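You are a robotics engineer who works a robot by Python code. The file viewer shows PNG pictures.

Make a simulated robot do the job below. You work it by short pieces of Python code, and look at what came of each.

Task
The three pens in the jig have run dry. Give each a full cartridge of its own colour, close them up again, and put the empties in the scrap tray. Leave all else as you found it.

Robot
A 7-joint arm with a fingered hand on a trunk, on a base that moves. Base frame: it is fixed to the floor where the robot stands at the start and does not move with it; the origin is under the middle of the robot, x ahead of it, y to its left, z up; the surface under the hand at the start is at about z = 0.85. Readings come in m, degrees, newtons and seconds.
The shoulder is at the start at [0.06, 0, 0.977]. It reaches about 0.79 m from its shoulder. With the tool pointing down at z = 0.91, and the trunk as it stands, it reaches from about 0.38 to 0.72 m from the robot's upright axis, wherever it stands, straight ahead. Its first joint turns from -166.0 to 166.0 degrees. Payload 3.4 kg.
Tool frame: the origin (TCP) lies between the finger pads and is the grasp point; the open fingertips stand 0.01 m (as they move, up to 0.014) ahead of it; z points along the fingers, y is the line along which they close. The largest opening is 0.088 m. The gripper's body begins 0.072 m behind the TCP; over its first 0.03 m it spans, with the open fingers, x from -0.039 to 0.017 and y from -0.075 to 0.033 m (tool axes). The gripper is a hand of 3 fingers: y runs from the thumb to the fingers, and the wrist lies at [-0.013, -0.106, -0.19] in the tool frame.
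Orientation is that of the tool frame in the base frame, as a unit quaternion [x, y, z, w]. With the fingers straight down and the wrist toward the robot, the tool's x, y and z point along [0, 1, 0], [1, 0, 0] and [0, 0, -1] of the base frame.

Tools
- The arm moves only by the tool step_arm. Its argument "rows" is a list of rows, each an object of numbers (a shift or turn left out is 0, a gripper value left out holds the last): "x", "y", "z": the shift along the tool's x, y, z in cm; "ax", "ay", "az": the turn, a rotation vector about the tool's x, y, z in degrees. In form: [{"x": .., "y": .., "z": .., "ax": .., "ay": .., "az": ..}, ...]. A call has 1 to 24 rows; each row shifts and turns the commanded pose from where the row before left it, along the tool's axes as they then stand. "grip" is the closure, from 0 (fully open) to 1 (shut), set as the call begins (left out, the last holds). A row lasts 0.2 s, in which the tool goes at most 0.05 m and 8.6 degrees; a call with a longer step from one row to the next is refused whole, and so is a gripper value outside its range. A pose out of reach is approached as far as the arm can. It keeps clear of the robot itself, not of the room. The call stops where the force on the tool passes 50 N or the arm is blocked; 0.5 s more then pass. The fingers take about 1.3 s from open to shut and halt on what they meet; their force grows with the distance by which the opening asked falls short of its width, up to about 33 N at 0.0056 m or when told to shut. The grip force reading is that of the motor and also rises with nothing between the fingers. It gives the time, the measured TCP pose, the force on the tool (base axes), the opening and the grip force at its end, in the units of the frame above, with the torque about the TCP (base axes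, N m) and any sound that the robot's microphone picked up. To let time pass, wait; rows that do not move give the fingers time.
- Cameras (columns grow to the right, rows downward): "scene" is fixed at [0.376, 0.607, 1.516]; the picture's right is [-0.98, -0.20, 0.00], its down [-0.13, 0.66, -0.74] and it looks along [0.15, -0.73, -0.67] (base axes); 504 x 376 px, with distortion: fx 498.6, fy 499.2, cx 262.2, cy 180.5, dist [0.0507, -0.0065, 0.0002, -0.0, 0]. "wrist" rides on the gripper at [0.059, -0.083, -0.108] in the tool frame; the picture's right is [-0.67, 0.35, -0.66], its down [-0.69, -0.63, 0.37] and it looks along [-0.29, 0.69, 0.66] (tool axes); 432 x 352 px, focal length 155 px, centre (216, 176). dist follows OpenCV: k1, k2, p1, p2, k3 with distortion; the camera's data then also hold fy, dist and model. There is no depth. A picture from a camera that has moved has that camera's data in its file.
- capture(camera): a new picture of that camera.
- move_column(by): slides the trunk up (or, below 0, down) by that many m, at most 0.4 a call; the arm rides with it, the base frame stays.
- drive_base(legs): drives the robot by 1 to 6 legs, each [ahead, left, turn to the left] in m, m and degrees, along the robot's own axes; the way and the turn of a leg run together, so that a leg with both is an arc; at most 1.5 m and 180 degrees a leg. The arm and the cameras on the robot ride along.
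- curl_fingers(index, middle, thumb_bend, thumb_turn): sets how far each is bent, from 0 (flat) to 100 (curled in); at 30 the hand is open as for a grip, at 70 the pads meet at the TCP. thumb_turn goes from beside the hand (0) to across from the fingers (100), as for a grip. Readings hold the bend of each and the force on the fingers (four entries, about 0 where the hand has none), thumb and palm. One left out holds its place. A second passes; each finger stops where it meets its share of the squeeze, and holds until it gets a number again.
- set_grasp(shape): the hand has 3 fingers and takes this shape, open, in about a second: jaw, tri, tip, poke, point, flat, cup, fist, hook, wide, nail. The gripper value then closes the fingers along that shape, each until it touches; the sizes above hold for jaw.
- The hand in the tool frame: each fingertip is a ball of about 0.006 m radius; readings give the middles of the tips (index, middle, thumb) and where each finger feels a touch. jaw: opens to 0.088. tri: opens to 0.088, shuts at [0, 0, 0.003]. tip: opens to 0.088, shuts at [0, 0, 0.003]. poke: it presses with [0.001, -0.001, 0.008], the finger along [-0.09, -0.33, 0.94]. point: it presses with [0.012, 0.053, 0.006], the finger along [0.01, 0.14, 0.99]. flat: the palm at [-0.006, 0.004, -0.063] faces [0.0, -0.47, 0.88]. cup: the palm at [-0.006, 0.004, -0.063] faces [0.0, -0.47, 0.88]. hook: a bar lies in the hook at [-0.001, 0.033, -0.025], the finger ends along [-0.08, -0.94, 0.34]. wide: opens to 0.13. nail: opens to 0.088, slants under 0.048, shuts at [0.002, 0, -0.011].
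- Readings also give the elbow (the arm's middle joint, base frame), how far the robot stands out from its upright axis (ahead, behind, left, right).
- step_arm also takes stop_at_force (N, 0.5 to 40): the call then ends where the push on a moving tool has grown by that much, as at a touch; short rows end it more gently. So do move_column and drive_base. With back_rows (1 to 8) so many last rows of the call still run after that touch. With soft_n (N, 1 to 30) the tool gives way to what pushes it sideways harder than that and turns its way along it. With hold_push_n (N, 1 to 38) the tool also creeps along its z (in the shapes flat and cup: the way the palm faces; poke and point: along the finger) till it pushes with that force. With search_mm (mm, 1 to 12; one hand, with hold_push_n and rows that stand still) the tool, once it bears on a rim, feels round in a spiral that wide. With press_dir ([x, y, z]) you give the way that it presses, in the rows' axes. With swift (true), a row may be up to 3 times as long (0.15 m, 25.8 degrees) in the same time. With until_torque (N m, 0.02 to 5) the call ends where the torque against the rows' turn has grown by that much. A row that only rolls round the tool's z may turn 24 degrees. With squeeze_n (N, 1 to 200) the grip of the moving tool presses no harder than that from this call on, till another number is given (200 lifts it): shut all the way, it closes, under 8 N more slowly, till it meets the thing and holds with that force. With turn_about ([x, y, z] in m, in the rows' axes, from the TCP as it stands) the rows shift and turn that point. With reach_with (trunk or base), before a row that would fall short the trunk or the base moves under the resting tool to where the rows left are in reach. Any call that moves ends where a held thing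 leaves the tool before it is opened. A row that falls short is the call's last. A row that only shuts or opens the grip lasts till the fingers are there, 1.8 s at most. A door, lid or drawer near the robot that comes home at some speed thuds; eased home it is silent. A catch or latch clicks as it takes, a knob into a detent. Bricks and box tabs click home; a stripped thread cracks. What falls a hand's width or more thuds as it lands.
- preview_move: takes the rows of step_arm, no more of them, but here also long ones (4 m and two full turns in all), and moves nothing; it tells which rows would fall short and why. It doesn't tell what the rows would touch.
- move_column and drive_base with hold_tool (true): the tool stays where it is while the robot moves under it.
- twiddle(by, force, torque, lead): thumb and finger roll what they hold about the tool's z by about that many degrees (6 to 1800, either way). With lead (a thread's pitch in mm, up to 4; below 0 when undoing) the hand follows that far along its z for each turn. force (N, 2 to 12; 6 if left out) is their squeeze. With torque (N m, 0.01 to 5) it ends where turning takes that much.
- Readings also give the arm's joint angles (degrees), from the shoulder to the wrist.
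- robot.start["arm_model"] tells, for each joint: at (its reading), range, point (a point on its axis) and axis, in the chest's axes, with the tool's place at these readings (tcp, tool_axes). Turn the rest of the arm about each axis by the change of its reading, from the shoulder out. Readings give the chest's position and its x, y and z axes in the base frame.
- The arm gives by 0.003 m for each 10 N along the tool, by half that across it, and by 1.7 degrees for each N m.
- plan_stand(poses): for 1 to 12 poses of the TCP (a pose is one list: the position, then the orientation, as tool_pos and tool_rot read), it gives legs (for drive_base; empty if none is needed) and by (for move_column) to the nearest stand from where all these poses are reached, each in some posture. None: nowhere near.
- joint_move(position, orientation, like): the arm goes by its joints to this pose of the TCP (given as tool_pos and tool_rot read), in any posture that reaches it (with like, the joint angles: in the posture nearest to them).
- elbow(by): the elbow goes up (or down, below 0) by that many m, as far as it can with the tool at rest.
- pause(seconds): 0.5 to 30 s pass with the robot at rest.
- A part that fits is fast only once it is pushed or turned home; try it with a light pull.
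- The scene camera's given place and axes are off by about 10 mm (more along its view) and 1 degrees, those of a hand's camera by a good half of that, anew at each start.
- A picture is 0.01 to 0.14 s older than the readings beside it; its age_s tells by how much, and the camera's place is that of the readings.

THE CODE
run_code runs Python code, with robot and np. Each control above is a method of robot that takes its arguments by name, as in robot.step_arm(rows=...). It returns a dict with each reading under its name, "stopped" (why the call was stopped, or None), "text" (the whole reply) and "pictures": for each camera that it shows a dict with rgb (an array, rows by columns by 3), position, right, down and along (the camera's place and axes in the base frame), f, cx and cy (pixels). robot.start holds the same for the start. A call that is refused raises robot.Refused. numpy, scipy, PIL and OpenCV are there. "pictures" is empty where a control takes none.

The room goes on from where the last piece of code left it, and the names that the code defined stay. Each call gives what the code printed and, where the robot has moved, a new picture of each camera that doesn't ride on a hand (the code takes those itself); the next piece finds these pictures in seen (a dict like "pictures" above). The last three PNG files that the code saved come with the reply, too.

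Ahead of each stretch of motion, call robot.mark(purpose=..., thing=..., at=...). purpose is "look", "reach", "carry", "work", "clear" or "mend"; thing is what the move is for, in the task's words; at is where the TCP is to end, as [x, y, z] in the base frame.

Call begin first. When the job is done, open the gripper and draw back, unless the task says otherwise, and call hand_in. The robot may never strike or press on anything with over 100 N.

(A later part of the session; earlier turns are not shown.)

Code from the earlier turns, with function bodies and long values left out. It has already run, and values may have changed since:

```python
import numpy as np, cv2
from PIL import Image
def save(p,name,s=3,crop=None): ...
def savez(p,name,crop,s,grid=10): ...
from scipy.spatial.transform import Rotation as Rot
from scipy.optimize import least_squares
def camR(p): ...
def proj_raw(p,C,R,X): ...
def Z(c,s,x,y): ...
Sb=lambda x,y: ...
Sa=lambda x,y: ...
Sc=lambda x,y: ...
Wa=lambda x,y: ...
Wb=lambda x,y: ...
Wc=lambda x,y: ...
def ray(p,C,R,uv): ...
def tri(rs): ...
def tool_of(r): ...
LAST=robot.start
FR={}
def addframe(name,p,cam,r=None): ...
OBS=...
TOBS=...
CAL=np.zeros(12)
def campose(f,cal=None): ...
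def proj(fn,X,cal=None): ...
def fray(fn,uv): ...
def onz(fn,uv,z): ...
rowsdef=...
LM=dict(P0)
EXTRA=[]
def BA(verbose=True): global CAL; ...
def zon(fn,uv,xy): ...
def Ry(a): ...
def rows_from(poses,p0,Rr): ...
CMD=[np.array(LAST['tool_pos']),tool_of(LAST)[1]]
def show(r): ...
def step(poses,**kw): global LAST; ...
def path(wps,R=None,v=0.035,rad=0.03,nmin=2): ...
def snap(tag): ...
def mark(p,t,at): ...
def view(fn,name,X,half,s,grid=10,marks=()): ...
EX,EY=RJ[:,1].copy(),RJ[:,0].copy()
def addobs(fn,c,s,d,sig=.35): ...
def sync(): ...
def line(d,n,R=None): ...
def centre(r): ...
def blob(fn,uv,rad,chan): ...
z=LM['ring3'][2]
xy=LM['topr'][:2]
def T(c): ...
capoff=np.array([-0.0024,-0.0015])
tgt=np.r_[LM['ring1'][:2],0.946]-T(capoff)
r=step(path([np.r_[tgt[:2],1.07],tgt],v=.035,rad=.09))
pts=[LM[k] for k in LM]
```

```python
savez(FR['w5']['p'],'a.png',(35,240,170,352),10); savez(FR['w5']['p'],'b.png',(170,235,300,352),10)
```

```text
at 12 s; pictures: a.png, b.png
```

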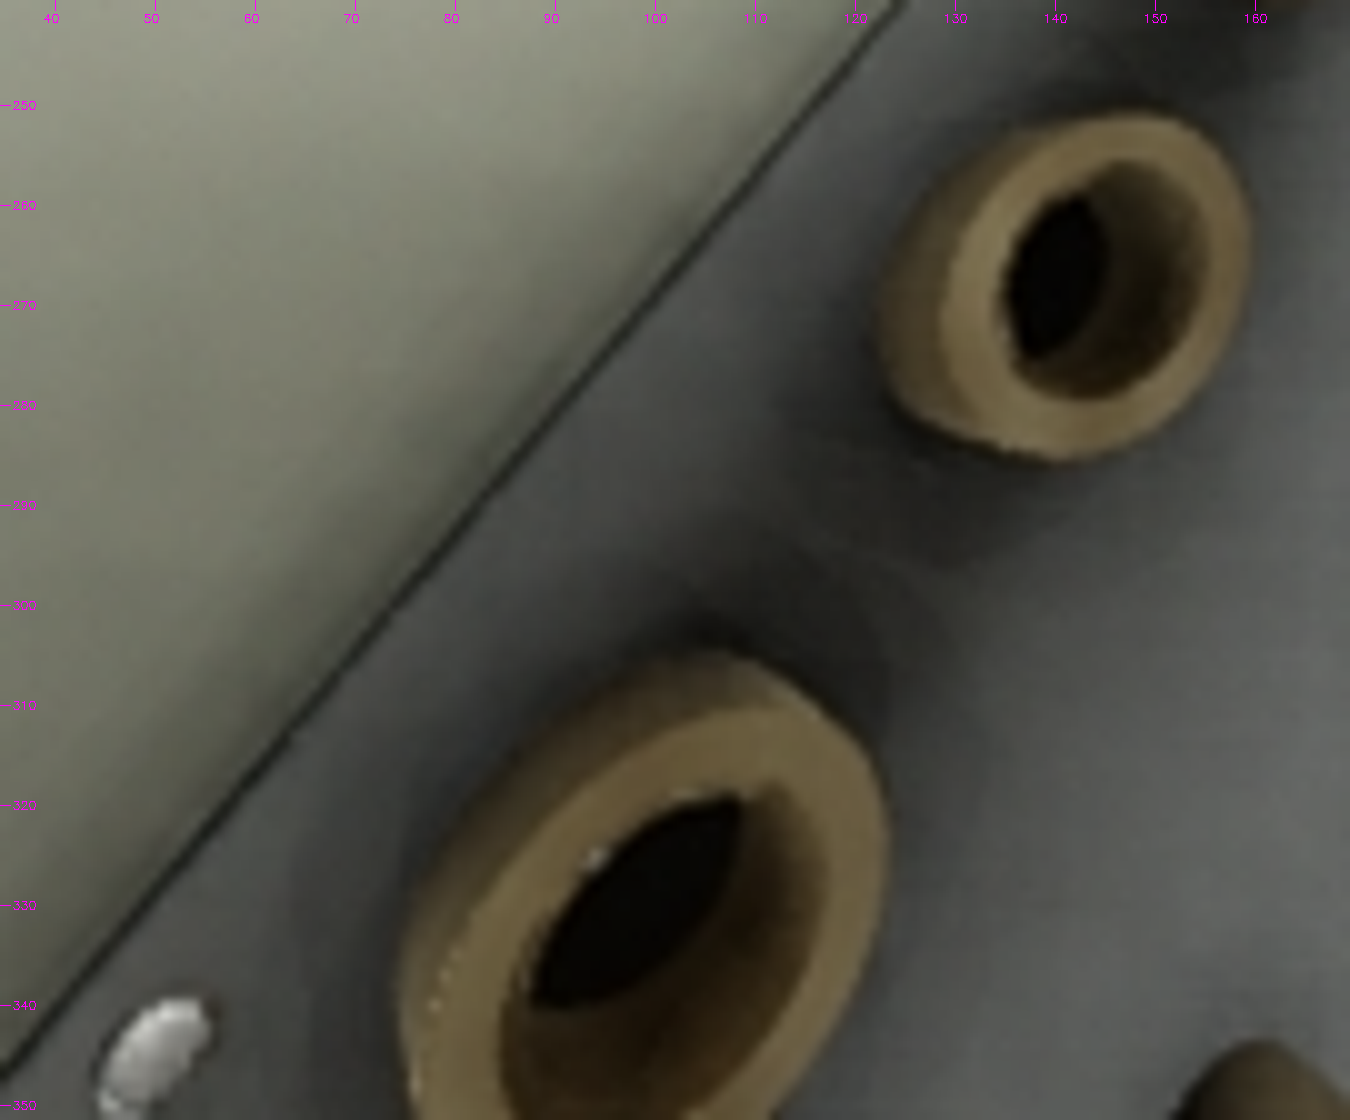

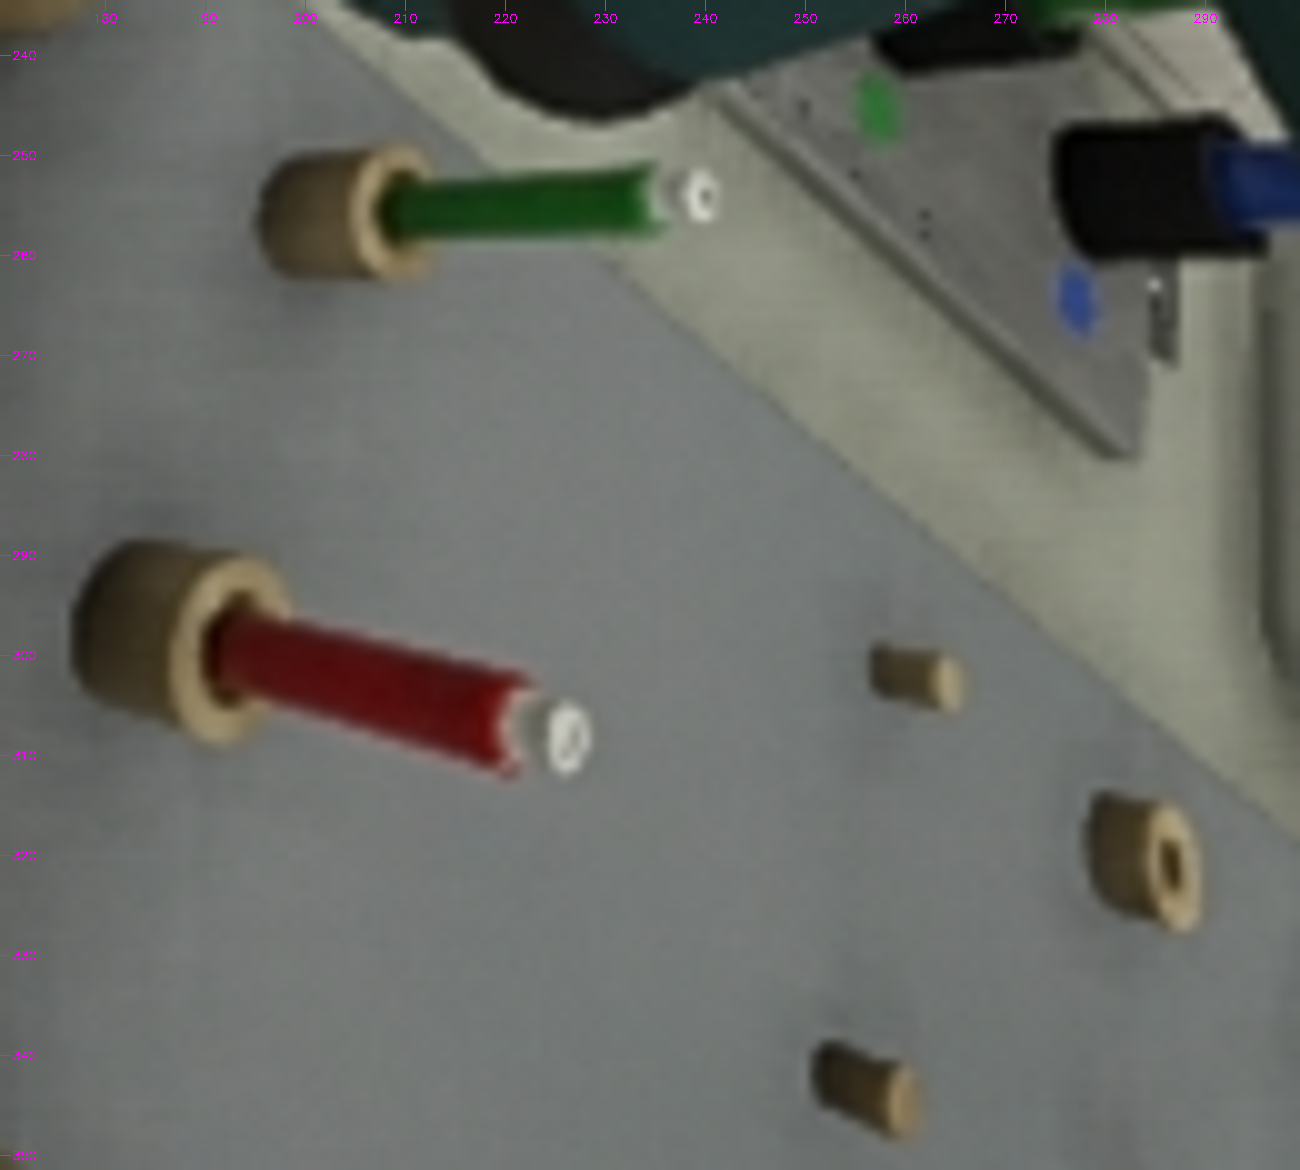

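```python
addobs('w5',(35,240),10,{'ring2':(1109,276),'ring3':(668,975,1.0)})
addobs('w5',(170,235),10,{'cg':(704,195),'cr':(569,738),'sp1':(947,682),'sp2':(902,1100),'sr1':(1173,866),'dotg':(879,109),'dotb':(1077,300)})
addobs('w5',(121,184),13,{'screw1':(500,305,.5),'ring1':(668,545,.6)})
for f in FR.values(): f.setdefault('d',np.zeros(6))
def campose(f,cal=None,d=None):
    cal=CAL if cal is None else cal
    p=f['p']; R=f.get('R0'); 
    if R is None: R=f['R0']=camR(p)
    c=cal[:6] if f['cam']=='scene' else cal[6:12]
    C,R=p['position']+R@c[3:], R@Rot.from_rotvec(c[:3]).as_matrix()
    if f['cam']=='wrist':
        d=f.get('d',np.zeros(6)) if d is None else d
        Q=Rot.from_rotvec(d[3:]).as_matrix(); C=f['tp']+d[:3]+Q@(C-f['tp']); R=Q@R
    return C,R
def truetool(tag):
    f=FR['w'+tag]; d=f.get('d',np.zeros(6)); return f['tp']+d[:3],Rot.from_rotvec(d[3:]).as_matrix()@f['tR']
def BA(verbose=True):
    global CAL
    names=sorted({o[1] for o in OBS}); ix={n:i for i,n in enumerate(names)}
    for n in names:
        if n not in LM:
            o=[o for o in OBS if o[1]==n][0]; LM[n]=onz(o[0],o[2],0.87)
    fns=sorted({o[0] for o in OBS}|{o[0] for o in TOBS}); tags=sorted({f[1:] for f in fns}); N=12+3*len(names)
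    G={fn:[o for o in OBS if o[0]==fn] for fn in fns}; GT={fn:[o for o in TOBS if o[0]==fn] for fn in fns}
    UV={fn:np.array([o[2] for o in G[fn]+GT[fn]],float) for fn in fns}; SG={fn:np.array([o[3] for o in G[fn]+GT[fn]])[:,None] for fn in fns}
    def res(x,det=False):
        cal=x[:12]; XL=x[12:N].reshape(-1,3); L={n:XL[i] for n,i in ix.items()}; D=dict(zip(tags,x[N:].reshape(-1,6)))
        r=[];dd=[]
        for fn in fns:
            f=FR[fn]; d=D[fn[1:]]
            X=[L[o[1]] for o in G[fn]]+[f['tp']+d[:3]+f['tR']@f['tips'][o[1]] for o in GT[fn]]
            e=proj_raw(f['p'],*campose(f,cal,d),np.array(X))-UV[fn]; r+=list((e/SG[fn]).ravel())
            if det: dd+=[(fn,o[1],ee) for o,ee in zip(G[fn]+GT[fn],e)]
        if det: return dd
        for d in D.values(): r+=list(d[:3]/.0009)+list(d[3:]/.0015)
        r+=list(cal[:3]/0.017)+list(cal[3:6]/[.01,.01,.015])+list(cal[6:9]/.011)+list(cal[9:12]/.006)
        for k,(a,b,c) in rowsdef.items():
            s=.0008 if k in('c','top') else .0002
            r+=list((L[a]+L[c]-2*L[b])/s)+[(L[a][2]-L[c][2])/.0002]
        d0=L['ring1']-L['ring3']
        for k in('sp','sr','tp','kp','c'):
            a,b,c=rowsdef[k]; s=.001 if k=='c' else .0003
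            r+=list((L[a]-L[c]-d0)[:2]/s); r.append((L[b]-L['ring2'])[:2]@d0[:2]/np.linalg.norm(d0)/s)
        for n in('screw1','screw2','screw4'): r.append((L[n][2]-L['screw3'][2])/.0003)
        r.append((L['jscrew'][2]-L['jscrew2'][2])/.0003)
        r+=list((L['topr']-L['topb']-L['dotr']+L['dotb'])[:2]/.001)
        r.append((L['screw3'][2]-.855)/.005)
        for fn in EXTRA: r+=list(fn(L))
        return np.array(r)
    x0=np.r_[CAL,np.concatenate([LM[n] for n in names]),np.concatenate([FR['w'+t].get('d',np.zeros(6)) for t in tags])]
    s=least_squares(res,x0,x_scale=.001,loss='soft_l1',f_scale=2,max_nfev=15)
    CAL=s.x[:12]; sd=np.sqrt(np.diag(np.linalg.pinv(s.jac.T@s.jac)))
    for i,n in enumerate(names):
        LM[n]=s.x[12+3*i:15+3*i]
        if verbose: print(n,LM[n],np.round(sd[12+3*i:15+3*i]*1000,1))
    for t,d in zip(tags,s.x[N:].reshape(-1,6)):
        FR['w'+t]['d']=d
        if verbose: print(t,np.round(d*1000,1),truetool(t)[0])
    print('cal',CAL,'cost',s.cost,len(s.fun))
    print('big:',[(a,b,np.round(e,1)) for a,b,e in res(s.x,True) if np.abs(e).max()>.7])
BA()
def circfit(fn,uvs,z,r=None):
    P=np.array([onz(fn,uv,z)[:2] for uv in uvs]); c0=P.mean(0)
    s=least_squares(lambda x:np.linalg.norm(P-x[:2],axis=1)-(x[2] if r is None else r),np.r_[c0,.008],x_scale=.001)
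    return s.x[:2],(s.x[2] if r is None else r),np.round(np.abs(s.fun).max()*1000,2)
zb=truetool('5')[0][2]-.0565
W=lambda x,y:Z((121,184),13,x,y); S=lambda x,y:Z((140,230),12,x,y)
print('zb',zb)
print('cap w',circfit('w5',[W(612,500),W(622,545),W(655,585),W(705,601),W(622,445),W(660,398)],zb,.0083))
print('cap s',circfit('s5',[S(482,650),S(505,672),S(545,680),S(585,667),S(612,630)],zb,.0083))
print('ring w',circfit('w5',[W(582,540),W(595,590),W(630,630),W(685,647),W(740,625),W(592,495)],LM['ring1'][2],.0095))
print('ring s',circfit('s5',[S(515,690),S(560,711),S(605,697),S(632,665),S(635,620)],LM['ring1'][2],.0095))
```

```text
cb [0.4673 0.1278 0.9306] [0.9 1.  1. ]
cg [0.5619 0.1121 0.9306] [0.7 0.8 1. ]
cr [0.5144 0.1199 0.9307] [0.7 0.9 1. ]
dotb [ 0.6121 -0.0787  0.8601] [1.  1.4 1.3]
dotg [ 0.6238 -0.0099  0.8601] [0.9 1.1 1.3]
dotr [0.6355 0.0589 0.8601] [0.8 0.9 1.3]
jscrew [0.6654 0.0942 0.8536] [0.9 0.9 1.6]
jscrew2 [ 0.6284 -0.1227  0.8536] [1.5 2.5 1.6]
kp1 [ 0.5017 -0.2423  0.8781] [1.6 2.5 2.4]
kp2 [ 0.4545 -0.2343  0.8781] [1.6 2.5 2.4]
kp3 [ 0.4073 -0.2264  0.8781] [1.6 2.6 2.4]
ring1 [0.5723 0.1773 0.8819] [0.8 0.9 1.3]
ring2 [0.5252 0.1853 0.882 ] [0.8 1.  1.3]
ring3 [0.4779 0.1932 0.882 ] [0.9 1.1 1.3]
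screw1 [0.5928 0.1951 0.8573] [1.1 1.1 1.5]
screw2 [ 0.5148 -0.2737  0.8573] [2.  4.1 1.5]
screw3 [0.4649 0.2167 0.8573] [1.  1.2 1.5]
screw4 [ 0.3863 -0.2527  0.8573] [2.  4.  1.5]
sp1 [ 0.5389 -0.0222  0.8707] [0.9 1.1 1.3]
sp2 [ 0.4918 -0.0142  0.8707] [1.  1.2 1.3]
sp3 [ 0.4446 -0.0063  0.8707] [1.  1.3 1.3]
sr1 [ 0.5274 -0.0893  0.8693] [1.1 1.6 1.7]
sr2 [ 0.4802 -0.0814  0.8693] [1.1 1.6 1.7]
sr3 [ 0.433  -0.0735  0.8693] [1.2 1.7 1.7]
topb [ 0.6348 -0.0826  1.0196] [1.  1.5 1.1]
topg [ 0.6466 -0.0137  1.0197] [0.8 1.2 1.1]
topr [0.658  0.0551 1.0196] [0.8 0.9 1.1]
tp1 [ 0.5148 -0.1643  0.9067] [1.3 1.8 1.9]
tp2 [ 0.4676 -0.1564  0.9067] [1.3 1.9 1.9]
tp3 [ 0.4204 -0.1484  0.9067] [1.4 2.  1.9]
0 [ 0.9 -0.4 -0.2  0.2  0.9 -0.2] [0.4625 0.0522 1.0688]
1 [ 0.3 -0.4  0.2  0.1 -1.1  0.9] [0.6565 0.0592 1.037 ]
2 [-0.6  0.8 -0.4  0.3  0.2 -0.1] [0.6559 0.0574 0.9869]
3 [-0.9 -0.3  0.2 -0.1  0.3 -0.3] [0.6568 0.0548 1.0014]
4 [ 0.2  0.1  0.4  0.2 -0.5  0.1] [0.6586 0.0565 1.0755]
5 [-0.1  0.3 -0.2 -0.8  0.2 -0.3] [0.5763 0.1778 0.9458]
cal [ 0.0014  0.0093  0.0153  0.0008  0.0073  0.006   0.0052  0.0048 -0.001   0.0063 -0.0026  0.0041] cost 27.405743591280146 288
big: [('w0', 0, array([-0.6,  0.7])), ('w0', 2, array([ 0.3, -0.8])), ('w1', 1, array([ 1. , -0.2])), ('w5', 'ring3', array([ 0.2, -1.9]))]
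zb 0.8892970443888953
cap w (array([0.5739, 0.1799]), 0.0083, np.float64(0.73))
cap s (array([0.5744, 0.1793]), 0.0083, np.float64(0.14))
ring w (array([0.5729, 0.1767]), 0.0095, np.float64(0.14))
ring s (array([0.5734, 0.1767]), 0.0095, np.float64(0.76))
at 12 s; pictures: none, as the robot has not moved
```

```python
def ov(fn,name,X,half,s,circs,gain=1.0):
    uv=proj(fn,X)[0]; h=half if hasattr(half,'__len__') else (half,half)
    c=(int(uv[0]-h[0]),int(uv[1]-h[1]),int(uv[0]+h[0]),int(uv[1]+h[1]))
    p=dict(FR[fn]['p']); p['rgb']=np.clip(255*(p['rgb']/255.)**(1/gain),0,255).astype(np.uint8)
    savez(p,name,c,s,10); print(name,fn,c,s)
    a=np.array(Image.open(name)); t=np.linspace(0,2*np.pi,36,endpoint=False)
    for i,(C,r) in enumerate(circs):
        for m in proj(fn,np.array(C)+r*np.c_[np.cos(t),np.sin(t),0*t]): cv2.circle(a,(int((m[0]-c[0]+.5)*s),int((m[1]-c[1]+.5)*s)),1,[(0,255,255),(255,255,0),(0,255,0),(255,255,255)][i%4],-1)
    Image.fromarray(a).save(name)
def stack(names,out,axis=1):
    ims=[np.array(Image.open(n)) for n in names]; k=1-axis; m=max(i.shape[k] for i in ims)
    ims=[np.pad(i,((0,m-i.shape[0] if k==0 else 0),(0,m-i.shape[1] if k==1 else 0),(0,0))) for i in ims]
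    Image.fromarray(np.concatenate(ims,axis)).save(out)
ax=LM['topr'][:2]
cs=[(np.r_[ax,.930],.0083),(np.r_[ax,.8601],.0135),(np.r_[ax,.896],.0135),(np.r_[ax,1.006],.008)]
ov('w2','a.png',np.r_[ax,.95],(50,28),13,cs,1.4); ov('s0','b.png',np.r_[ax,.94],(22,48),12,cs+[(LM['topr'],.006)],1.2)
cs=[([.5741,.1796,zb],.0083),(LM['ring1'],.0095),(LM['ring1'],.0143),(LM['ring1']-[0,0,.026],.0143)]
ov('w5','c1.png',LM['ring1'],(22,20),16,cs,1.4); ov('s5','c2.png',LM['ring1'],(18,20),16,cs,1.2); stack(['c1.png','c2.png'],'c.png')
```

```text
a.png w2 (135, 189, 235, 245) 13
b.png s0 (132, 146, 176, 242) 12
c1.png w5 (150, 204, 194, 244) 16
c2.png s5 (169, 263, 205, 303) 16
at 12 s; pictures: c1.png, c2.png, c.png
```

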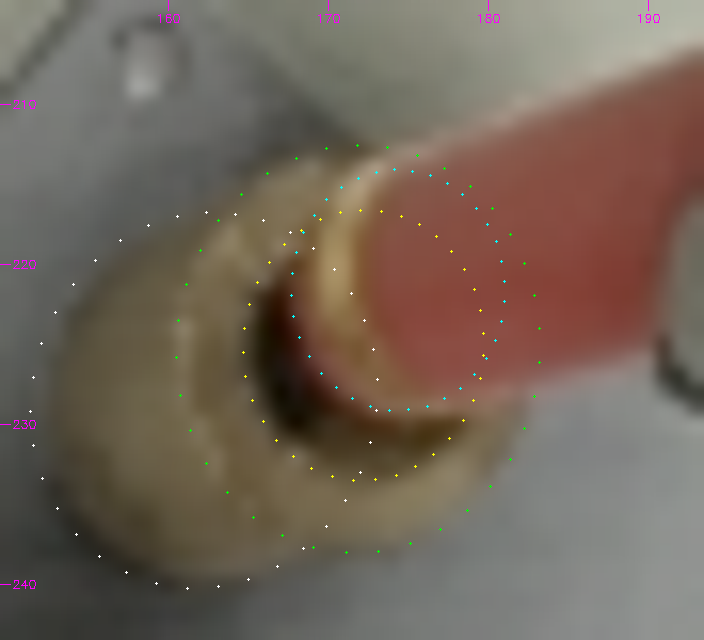

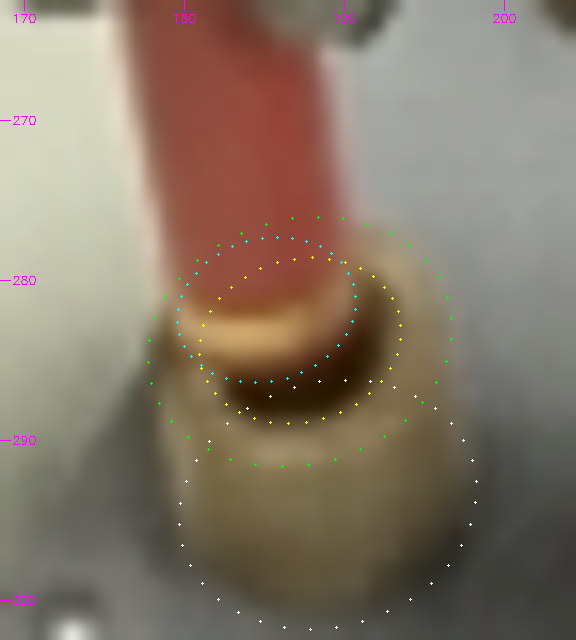

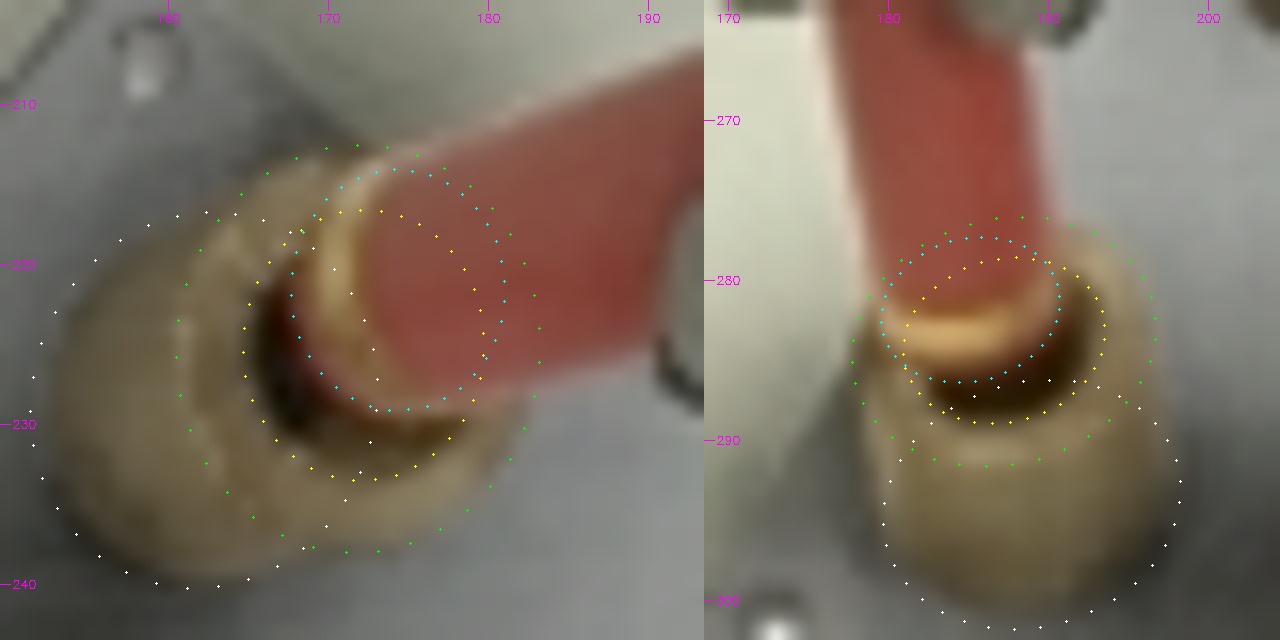

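View /workdir/runs/start0/a.png

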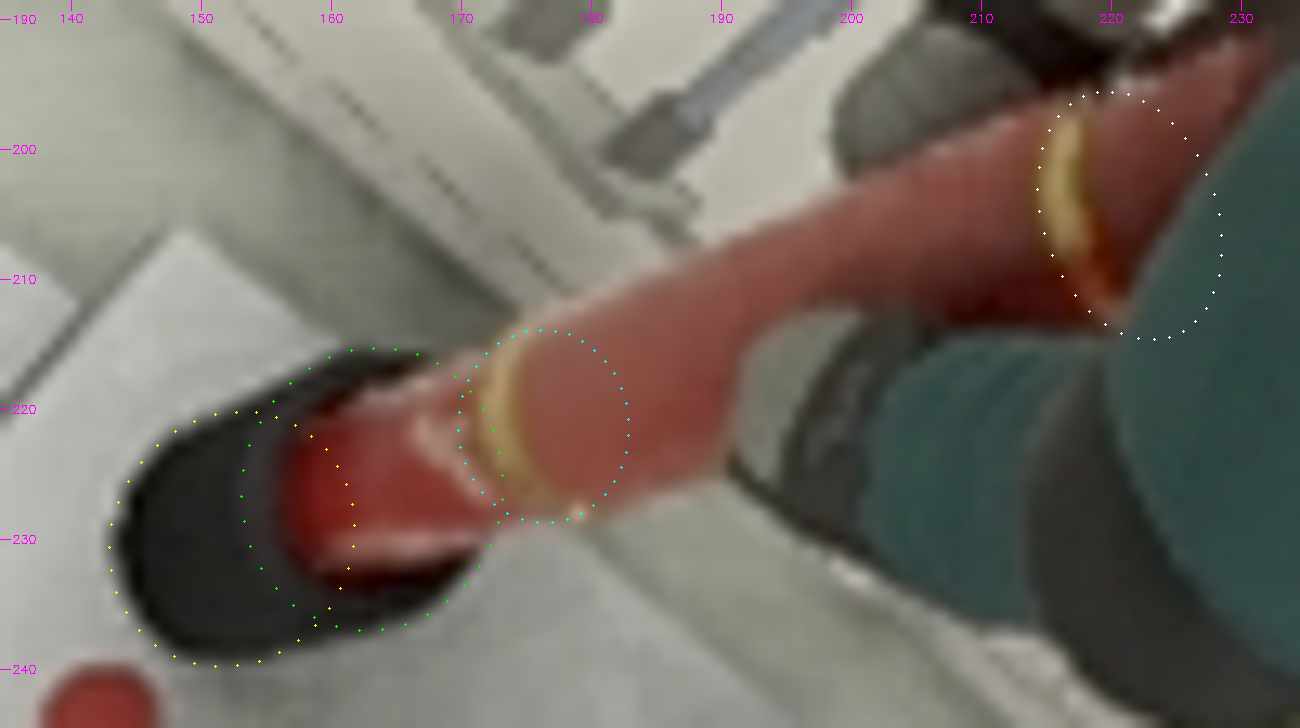

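View /workdir/runs/start0/b.png

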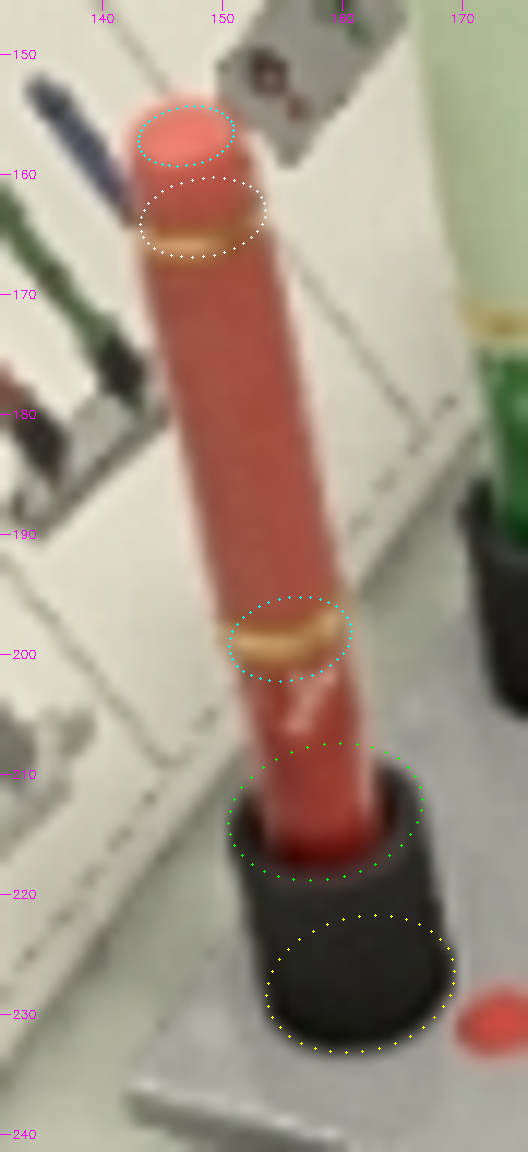

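```python
def aligned(tag,mouth,d,target):
    """commanded pose that brings the held part's end (now at mouth, pointing along d) upright to target"""
    d=np.array(d,float)/np.linalg.norm(d); w=np.cross(d,[0,0,-1.]); Q=Rot.from_rotvec(w).as_matrix()
    tp=truetool(tag)[0]; new=np.array(target)+Q@(tp-np.array(mouth))
    return CMD[0]+new-tp, Q@CMD[1]
p1,R1=aligned('5',[.5741,.1796,zb],[-.032,.052,-1],[.5728,.1769,.886])
print(p1-CMD[0])
mark('carry','cap of the red pen',p1-[0,0,.029])
ps_=path([p1],R1,nmin=3)+[(p1-[0,0,.004*i],R1) for i in range(1,10)]
r=step(ps_,stop_at_force=3.0)
print(r['text'])
snap('6')
cs=[(LM['ring1'],.0095),(LM['ring1'],.0143)]
ov('w6','c1.png',LM['ring1']+[0,0,.02],(45,30),9,cs,1.4); ov('s6','c2.png',LM['ring1']+[0,0,.02],(30,35),9,cs,1.2); stack(['c1.png','c2.png'],'c.png')
import os
os.remove('c1.png'); os.remove('c2.png')
```

```text
[-0.0031  0.0002 -0.0032]
t 13.9 pos [0.5722 0.1792 0.9329] cmd [0.5722 0.1792 0.9329] rot [-2.7 -1.7 -0.1] F [1.8, 0.0, 1.1] M [-0.02, 0.0, 0.01] gap 0.0082 gf 16.8 ff [11.5, 9.8, 0.1, 0.1, 16.0, 0.0] stopped stopped in row 7: the force on the tool changed by as much as was asked; the commanded pose now lies on the row's line, as far along as the tool got {}
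clock: 13.9
tool_pos: [0.5722, 0.1792, 0.9329]
tool_rot: [0.763, 0.646, -0.004, 0.028]
wrist_force: [1.8, 0.0, 1.1]
moment: [-0.02, 0.0, 0.01]
finger_gap: 0.0082
grasp_force: 16.8
shape: jaw
bend: [68.0, 66.0, 63.0, 100.0]
finger forces: [11.5, 9.8, 0.1, 0.1, 16.0, 0.0]
fingertips: [[0.0039, 0.0091, 0.0027], [-0.0097, 0.009, 0.0037], [-0.0009, -0.0133, 0.0023]]
touch: [[0.001, 0.006, 0.0025], [-0.0078, 0.0074, 0.004], [-0.0013, -0.0089, 0.002]]
joint angles: [-30.0, 25.2, -5.7, 85.6, -31.8, 41.4, 53.0]
elbow: [0.1812, 0.0669, 1.1994]
joints allow a turn about the tool's z of: [70.0, -110.0]
trunk travel left (down, up): [-0.45, 0.14]
robot x, y, heading: [0.003, 0.0019, -0.1]
stands out: [0.613, 0.245, 0.279, 0.237]
chest position: [0.0003, 0.0009, 0.9758]
chest axes: [[1.0, 0.0, 0.0002], [0.0, 1.0, -0.0008], [-0.0002, 0.0008, 1.0]]
stopped in row 7: the force on the tool changed by as much as was asked; the commanded pose now lies on the row's line, as far along as the tool got
c1.png w6 (140, 187, 230, 247) 9
c2.png s6 (155, 240, 215, 310) 9
at 14 s; pictures: scene, c.png
```

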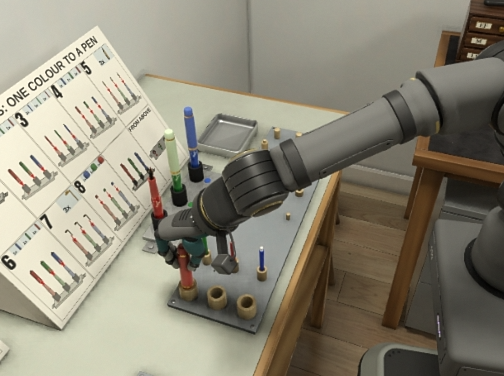

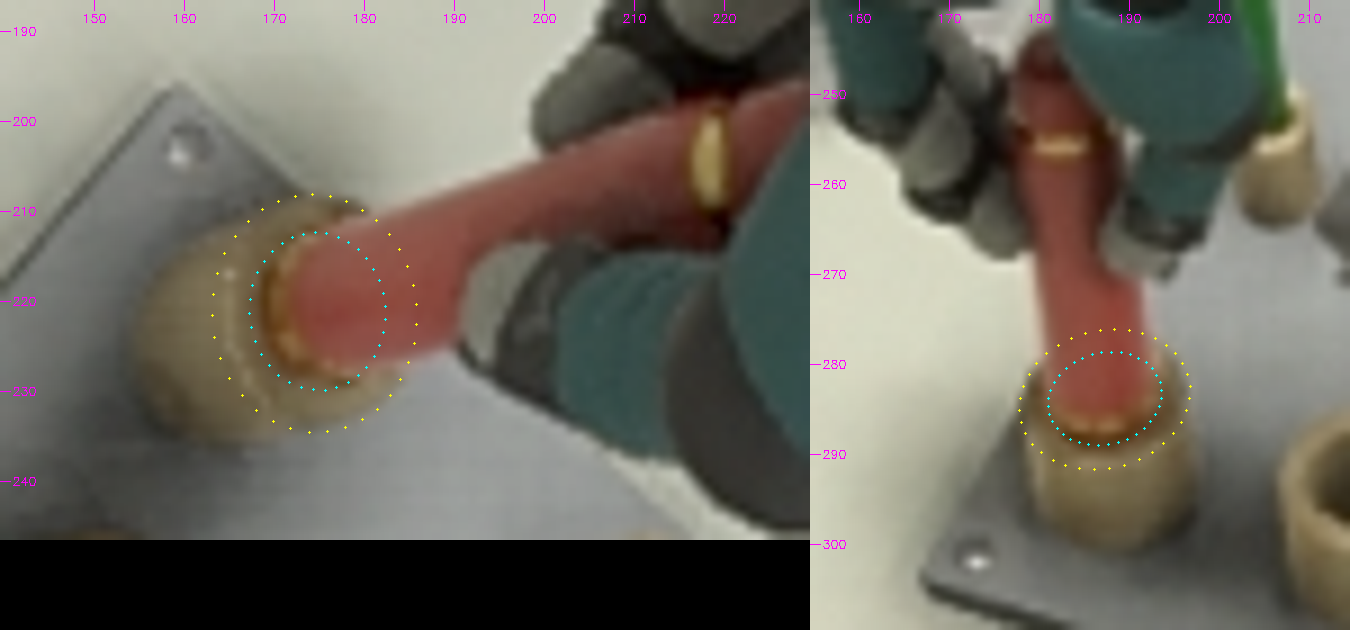

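```python
c=LM['ring2']
for z in(.857,.860,.863):
    print(z,[round(np.linalg.norm(onz('w5',Z((35,240),10,*p),z)[:2]-c[:2])*2000,1) for p in[(1108,260),(1085,197),(1085,320),(1040,358)]],[round(np.linalg.norm(onz('w5',Z((35,240),10,*p),z)[:2]-LM['ring3'][:2])*2000,1) for p in[(742,810),(715,900),(650,975),(560,1010)]])
print('top',[round(np.linalg.norm(onz('w5',Z((35,240),10,*p),c[2])[:2]-c[:2])*2000,1) for p in[(1003,300),(1208,255),(1125,161),(1083,398)]])
ov('w5','a.png',LM['ring2'],(24,22),16,[(c,.0095),(c-[0,0,.025],.0095)],2.0)
ov('w5','b.png',LM['ring3']+[0.004,0,0],(28,26),14,[(LM['ring3'],.0095),(LM['ring3']-[0,0,.025],.0095)],2.0)
stack(['a.png','b.png'],'c.png'); os.remove('a.png'); os.remove('b.png')
```

```text
0.857 [np.float64(17.8), np.float64(17.7), np.float64(17.5), np.float64(16.9)] [np.float64(17.5), np.float64(17.9), np.float64(17.9), np.float64(17.2)]
0.86 [np.float64(15.7), np.float64(16.5), np.float64(15.5), np.float64(15.8)] [np.float64(16.5), np.float64(16.0), np.float64(15.8), np.float64(15.8)]
0.863 [np.float64(13.6), np.float64(15.5), np.float64(13.6), np.float64(14.8)] [np.float64(15.7), np.float64(14.1), np.float64(13.7), np.float64(14.5)]
top [np.float64(18.1), np.float64(19.5), np.float64(20.0), np.float64(18.8)]
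a.png w5 (121, 245, 169, 289) 16
b.png w5 (77, 301, 133, 353) 14
at 14 s; pictures: c.png
```

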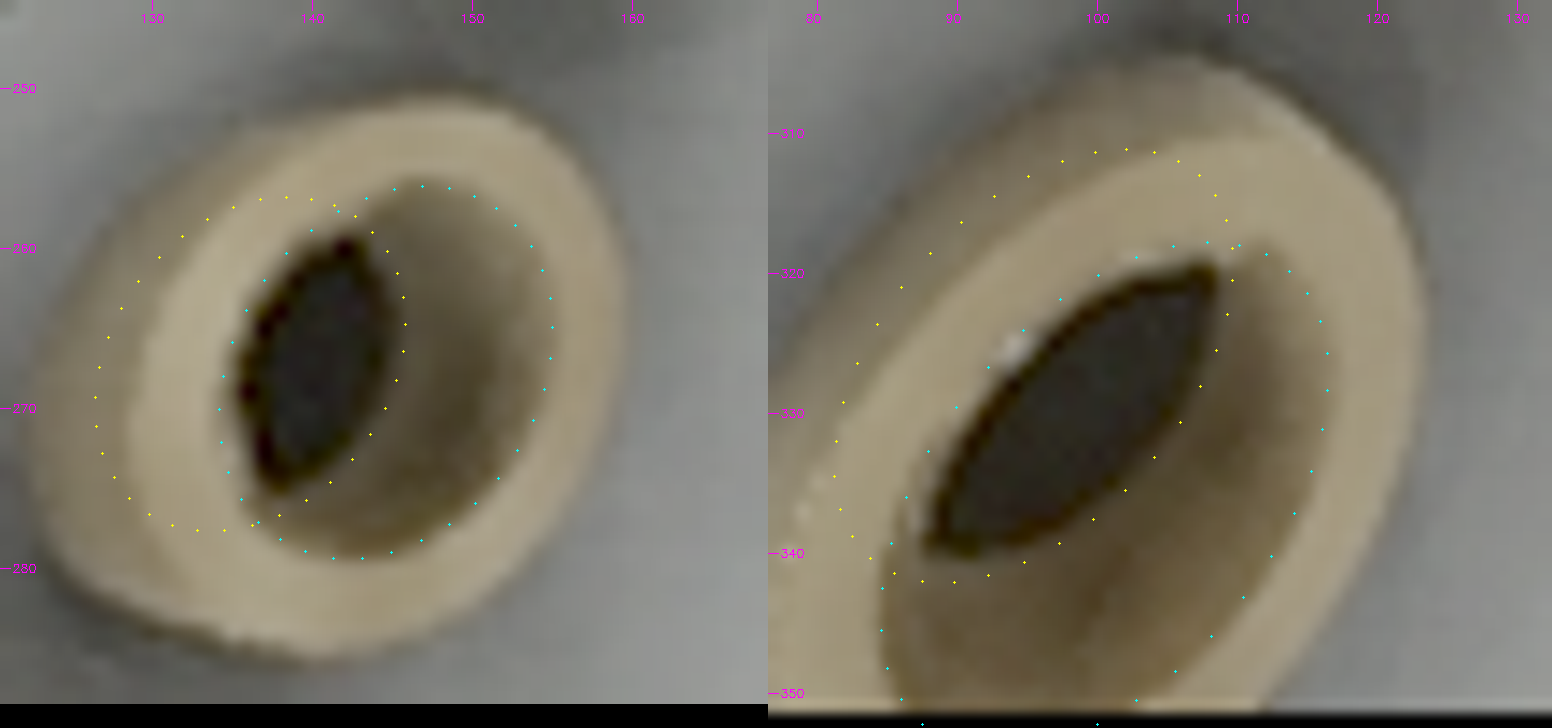

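```python
CMD[1]=R1
p=CMD[0]+[.0007,0,0]
r=step([(p-[0,0,.003*i],R1) for i in range(0,9)],stop_at_force=4.0)
snap('7')
def pair(tag,X,circs=(),hw=(45,30),hs=(30,35),s=9,out='c.png'):
    ov('w'+tag,'c1.png',X,hw,s,circs,1.4); ov('s'+tag,'c2.png',X,hs,s,circs,1.2); stack(['c1.png','c2.png'],out); os.remove('c1.png'); os.remove('c2.png')
pair('7',LM['ring1']+[0,0,.02]); print(r['fingertips'],r.get('touch'))
```

```text
t 15.2 pos [0.5727 0.1792 0.9327] cmd [0.5727 0.1792 0.9327] rot [-2.8 -1.6 -0.1] F [-0.6, 0.2, 0.4] M [0.03, -0.02, -0.01] gap 0.0083 gf 20.4 ff [11.8, 10.3, 0.0, 0.0, 18.2, 0.0] stopped stopped in row 4: the force on the tool changed by as much as was asked; the commanded pose now lies on the row's line, as far along as the tool got {}
c1.png w7 (140, 187, 230, 247) 9
c2.png s7 (155, 240, 215, 310) 9
[[0.0052, 0.0075, 0.0034], [-0.0097, 0.009, 0.0037], [-0.0009, -0.0133, 0.0023]] [[0.0028, 0.0053, 0.0029], [-0.0078, 0.0065, 0.0037], [-0.0016, -0.0088, 0.0017]]
at 15 s; pictures: scene, c.png
```

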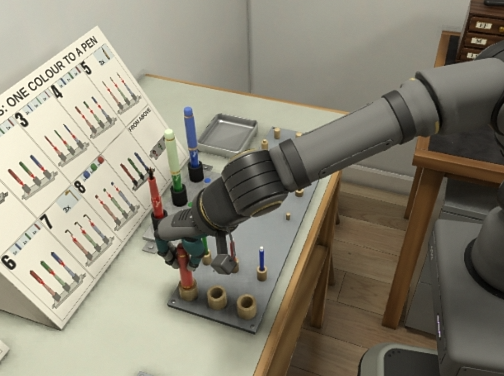

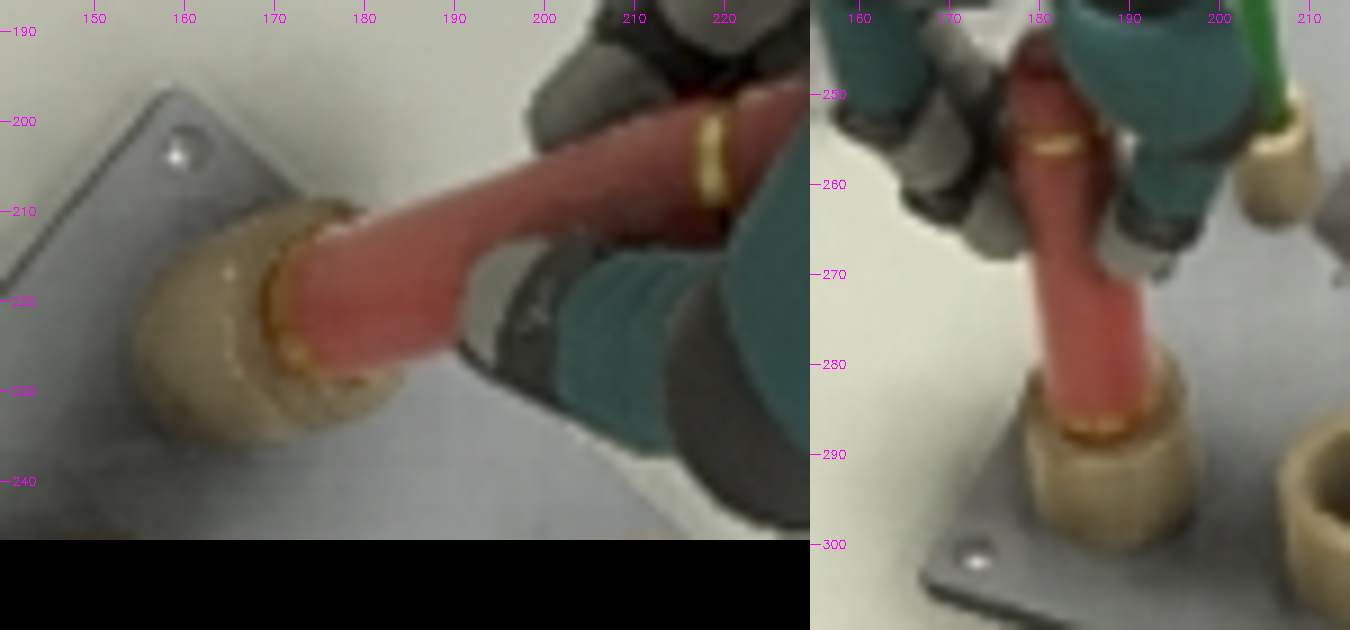

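```python
CMD[1]=R1
tgt=np.r_[LM['kp1'][:2],0.9435]+[0,.0022,0]
mark('mend','cap of the red pen',tgt-[0,0,.03])
a=CMD[0].copy()
r=step(path([np.r_[a[:2],1.02],np.r_[tgt[:2],1.0],tgt],R1,v=.04,rad=[.04,.05]))
snap('8'); pts=[LM[k] for k in LM]
pair('8',LM['kp1']+[0,0,.005],[(LM['kp1'],.0068)],(25,22),(18,22),15); view('w8','w.png',onz('w8',(150,250),.87),(110,100),6,marks=pts); print(r['fingertips'],r.get('touch'))
```

```text
t 19.6 pos [ 0.5021 -0.2415  0.9444] cmd [ 0.5017 -0.2401  0.9435] rot [-3.2 -1.8  0. ] F [-0.1, -0.5, 0.1] M [-0.01, 0.01, 0.0] gap 0.0083 gf 14.0 ff [7.0, 9.0, 0.1, 0.0, 12.4, 0.0] stopped None {}
c1.png w8 (146, 199, 196, 243) 15
c2.png s8 (258, 104, 294, 148) 15
w.png w8 (40, 150, 260, 350) 6
[[0.0059, 0.0083, 0.003], [-0.0097, 0.009, 0.0037], [0.0004, -0.0132, 0.0023]] [[0.0037, 0.0062, 0.0033], [-0.0081, 0.0065, 0.0038], [0.0005, -0.0081, 0.0026]]
at 20 s; pictures: scene, c.png, w.png
```

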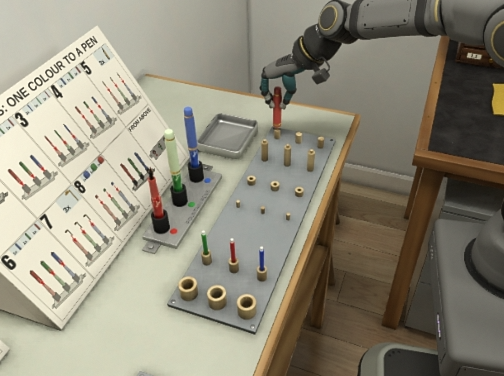

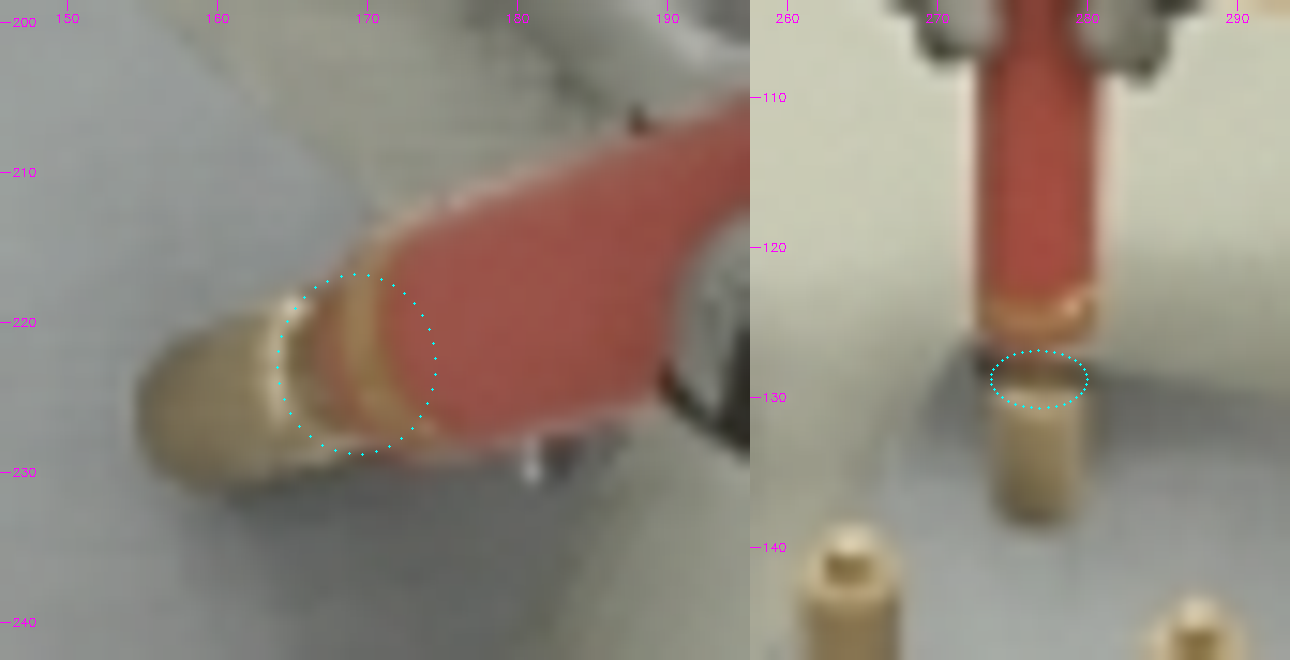

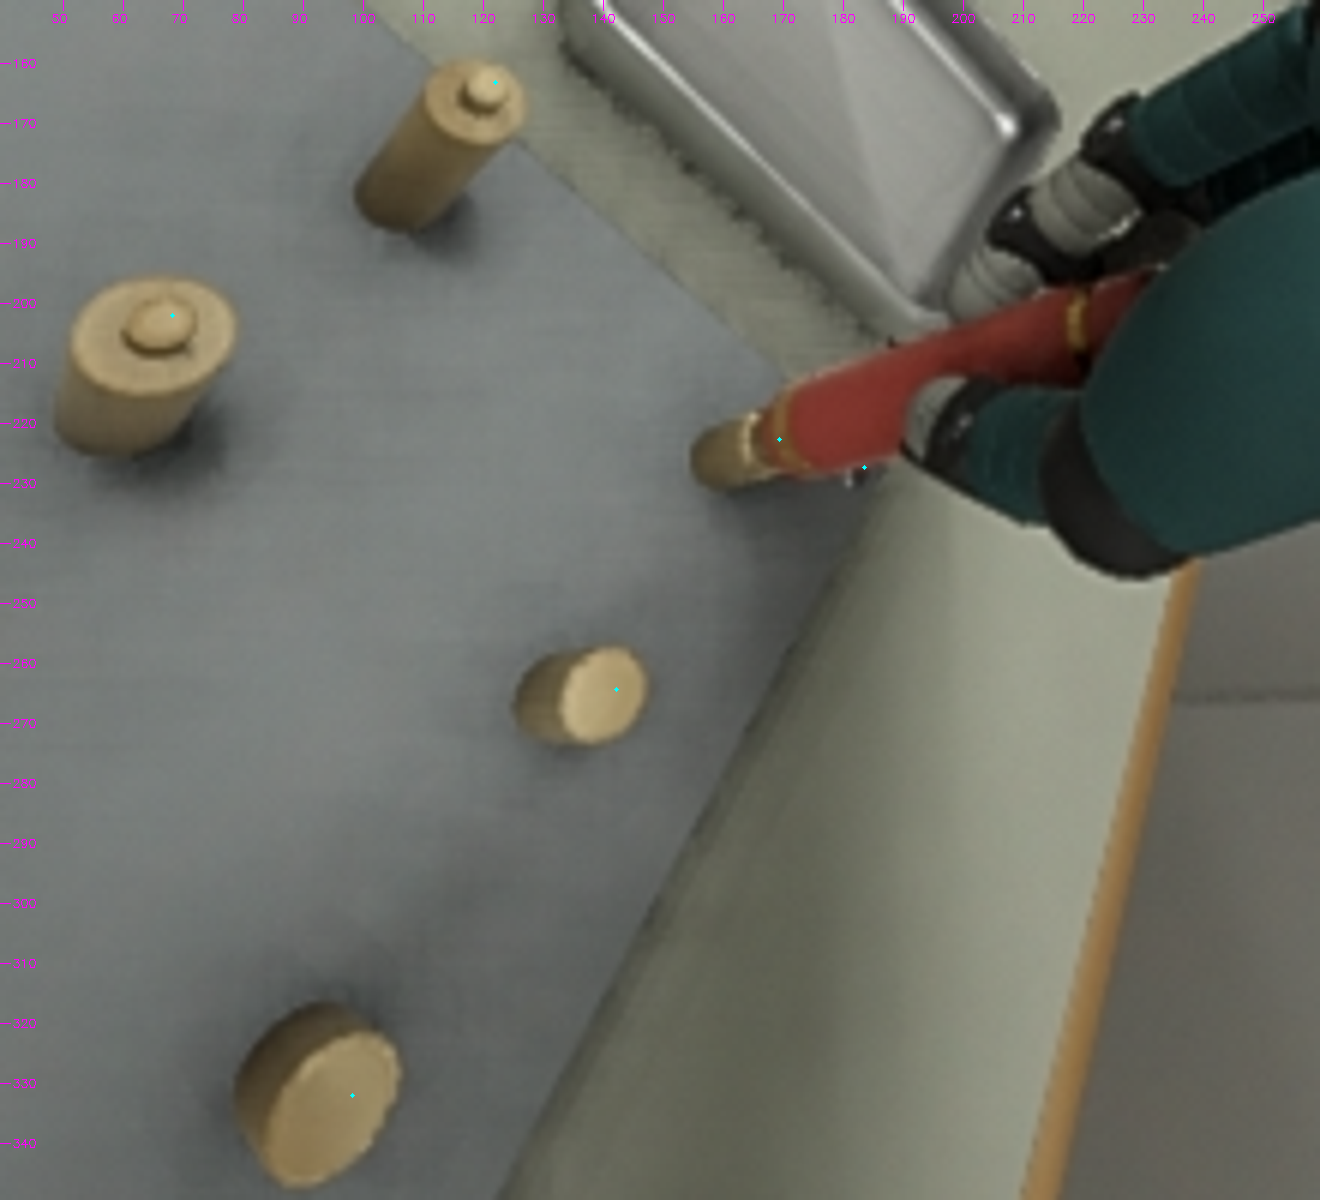

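```python
addobs('w8',(40,150),6,{'tp1':(487,85),'tp2':(162,323),'kp2':(605,695),'kp3':(336,1107,.5)})
addobs('s4',(100,95),8,{'topg':(551,291),'topb':(704,111)})
savez(FR['s8']['p'],'a.png',(255,70,330,155),12)
BA(False)
for k in('kp1','kp2','tp1','sp1','topr'): print(k,LM[k])
print(truetool('8')[0])
zb=truetool('8')[0][2]-.0565
W=lambda x,y:Z((146,199),15,x,y); S=lambda x,y:Z((258,104),15,x-750,y)
print('cap w',circfit('w8',[W(312,360),W(325,405),W(360,445),W(410,462),W(325,295),W(365,238)],zb,.0085))
print('cap s',circfit('s8',[S(977,315),S(1000,343),S(1035,350),S(1075,342),S(1098,315)],zb,.0085))
print('peg w',circfit('w8',[W(268,370),W(285,310),W(280,420),W(320,452)],LM['kp1'][2],.0068))
print('peg w bottom',circfit('w8',[W(136,415),W(155,365),W(160,467),W(220,490),W(200,330)],.8565,.0068))
pair('8',LM['kp1']+[0,0,.005],[(LM['kp1'],.0068),(np.r_[LM['kp1'][:2],.8565],.0068),(np.r_[LM['kp1'][:2],zb],.0085)],(25,22),(18,22),15)
```

```text
cal [ 0.0003  0.0108  0.0165 -0.0003  0.0067  0.0058  0.0039  0.0047  0.0008  0.0063 -0.0028  0.004 ] cost 28.73148634816465 306
big: [('w0', 0, array([-0.6,  0.7])), ('w0', 2, array([ 0.4, -0.7])), ('w1', 1, array([ 1. , -0.2])), ('w5', 'ring3', array([ 0.2, -2. ]))]
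kp1 [ 0.5009 -0.2411  0.8784]
kp2 [ 0.4537 -0.233   0.8784]
tp1 [ 0.5143 -0.164   0.9065]
sp1 [ 0.5386 -0.0218  0.8706]
topr [0.658  0.0551 1.0195]
[ 0.5024 -0.2416  0.9445]
cap w (array([ 0.5014, -0.2416]), 0.0085, np.float64(0.31))
cap s (array([ 0.5017, -0.2432]), 0.0085, np.float64(0.12))
peg w (array([ 0.5014, -0.2416]), 0.0068, np.float64(0.11))
peg w bottom (array([ 0.5019, -0.2418]), 0.0068, np.float64(0.28))
c1.png w8 (145, 200, 195, 244) 15
c2.png s8 (258, 104, 294, 148) 15
at 20 s; pictures: a.png, c.png
```

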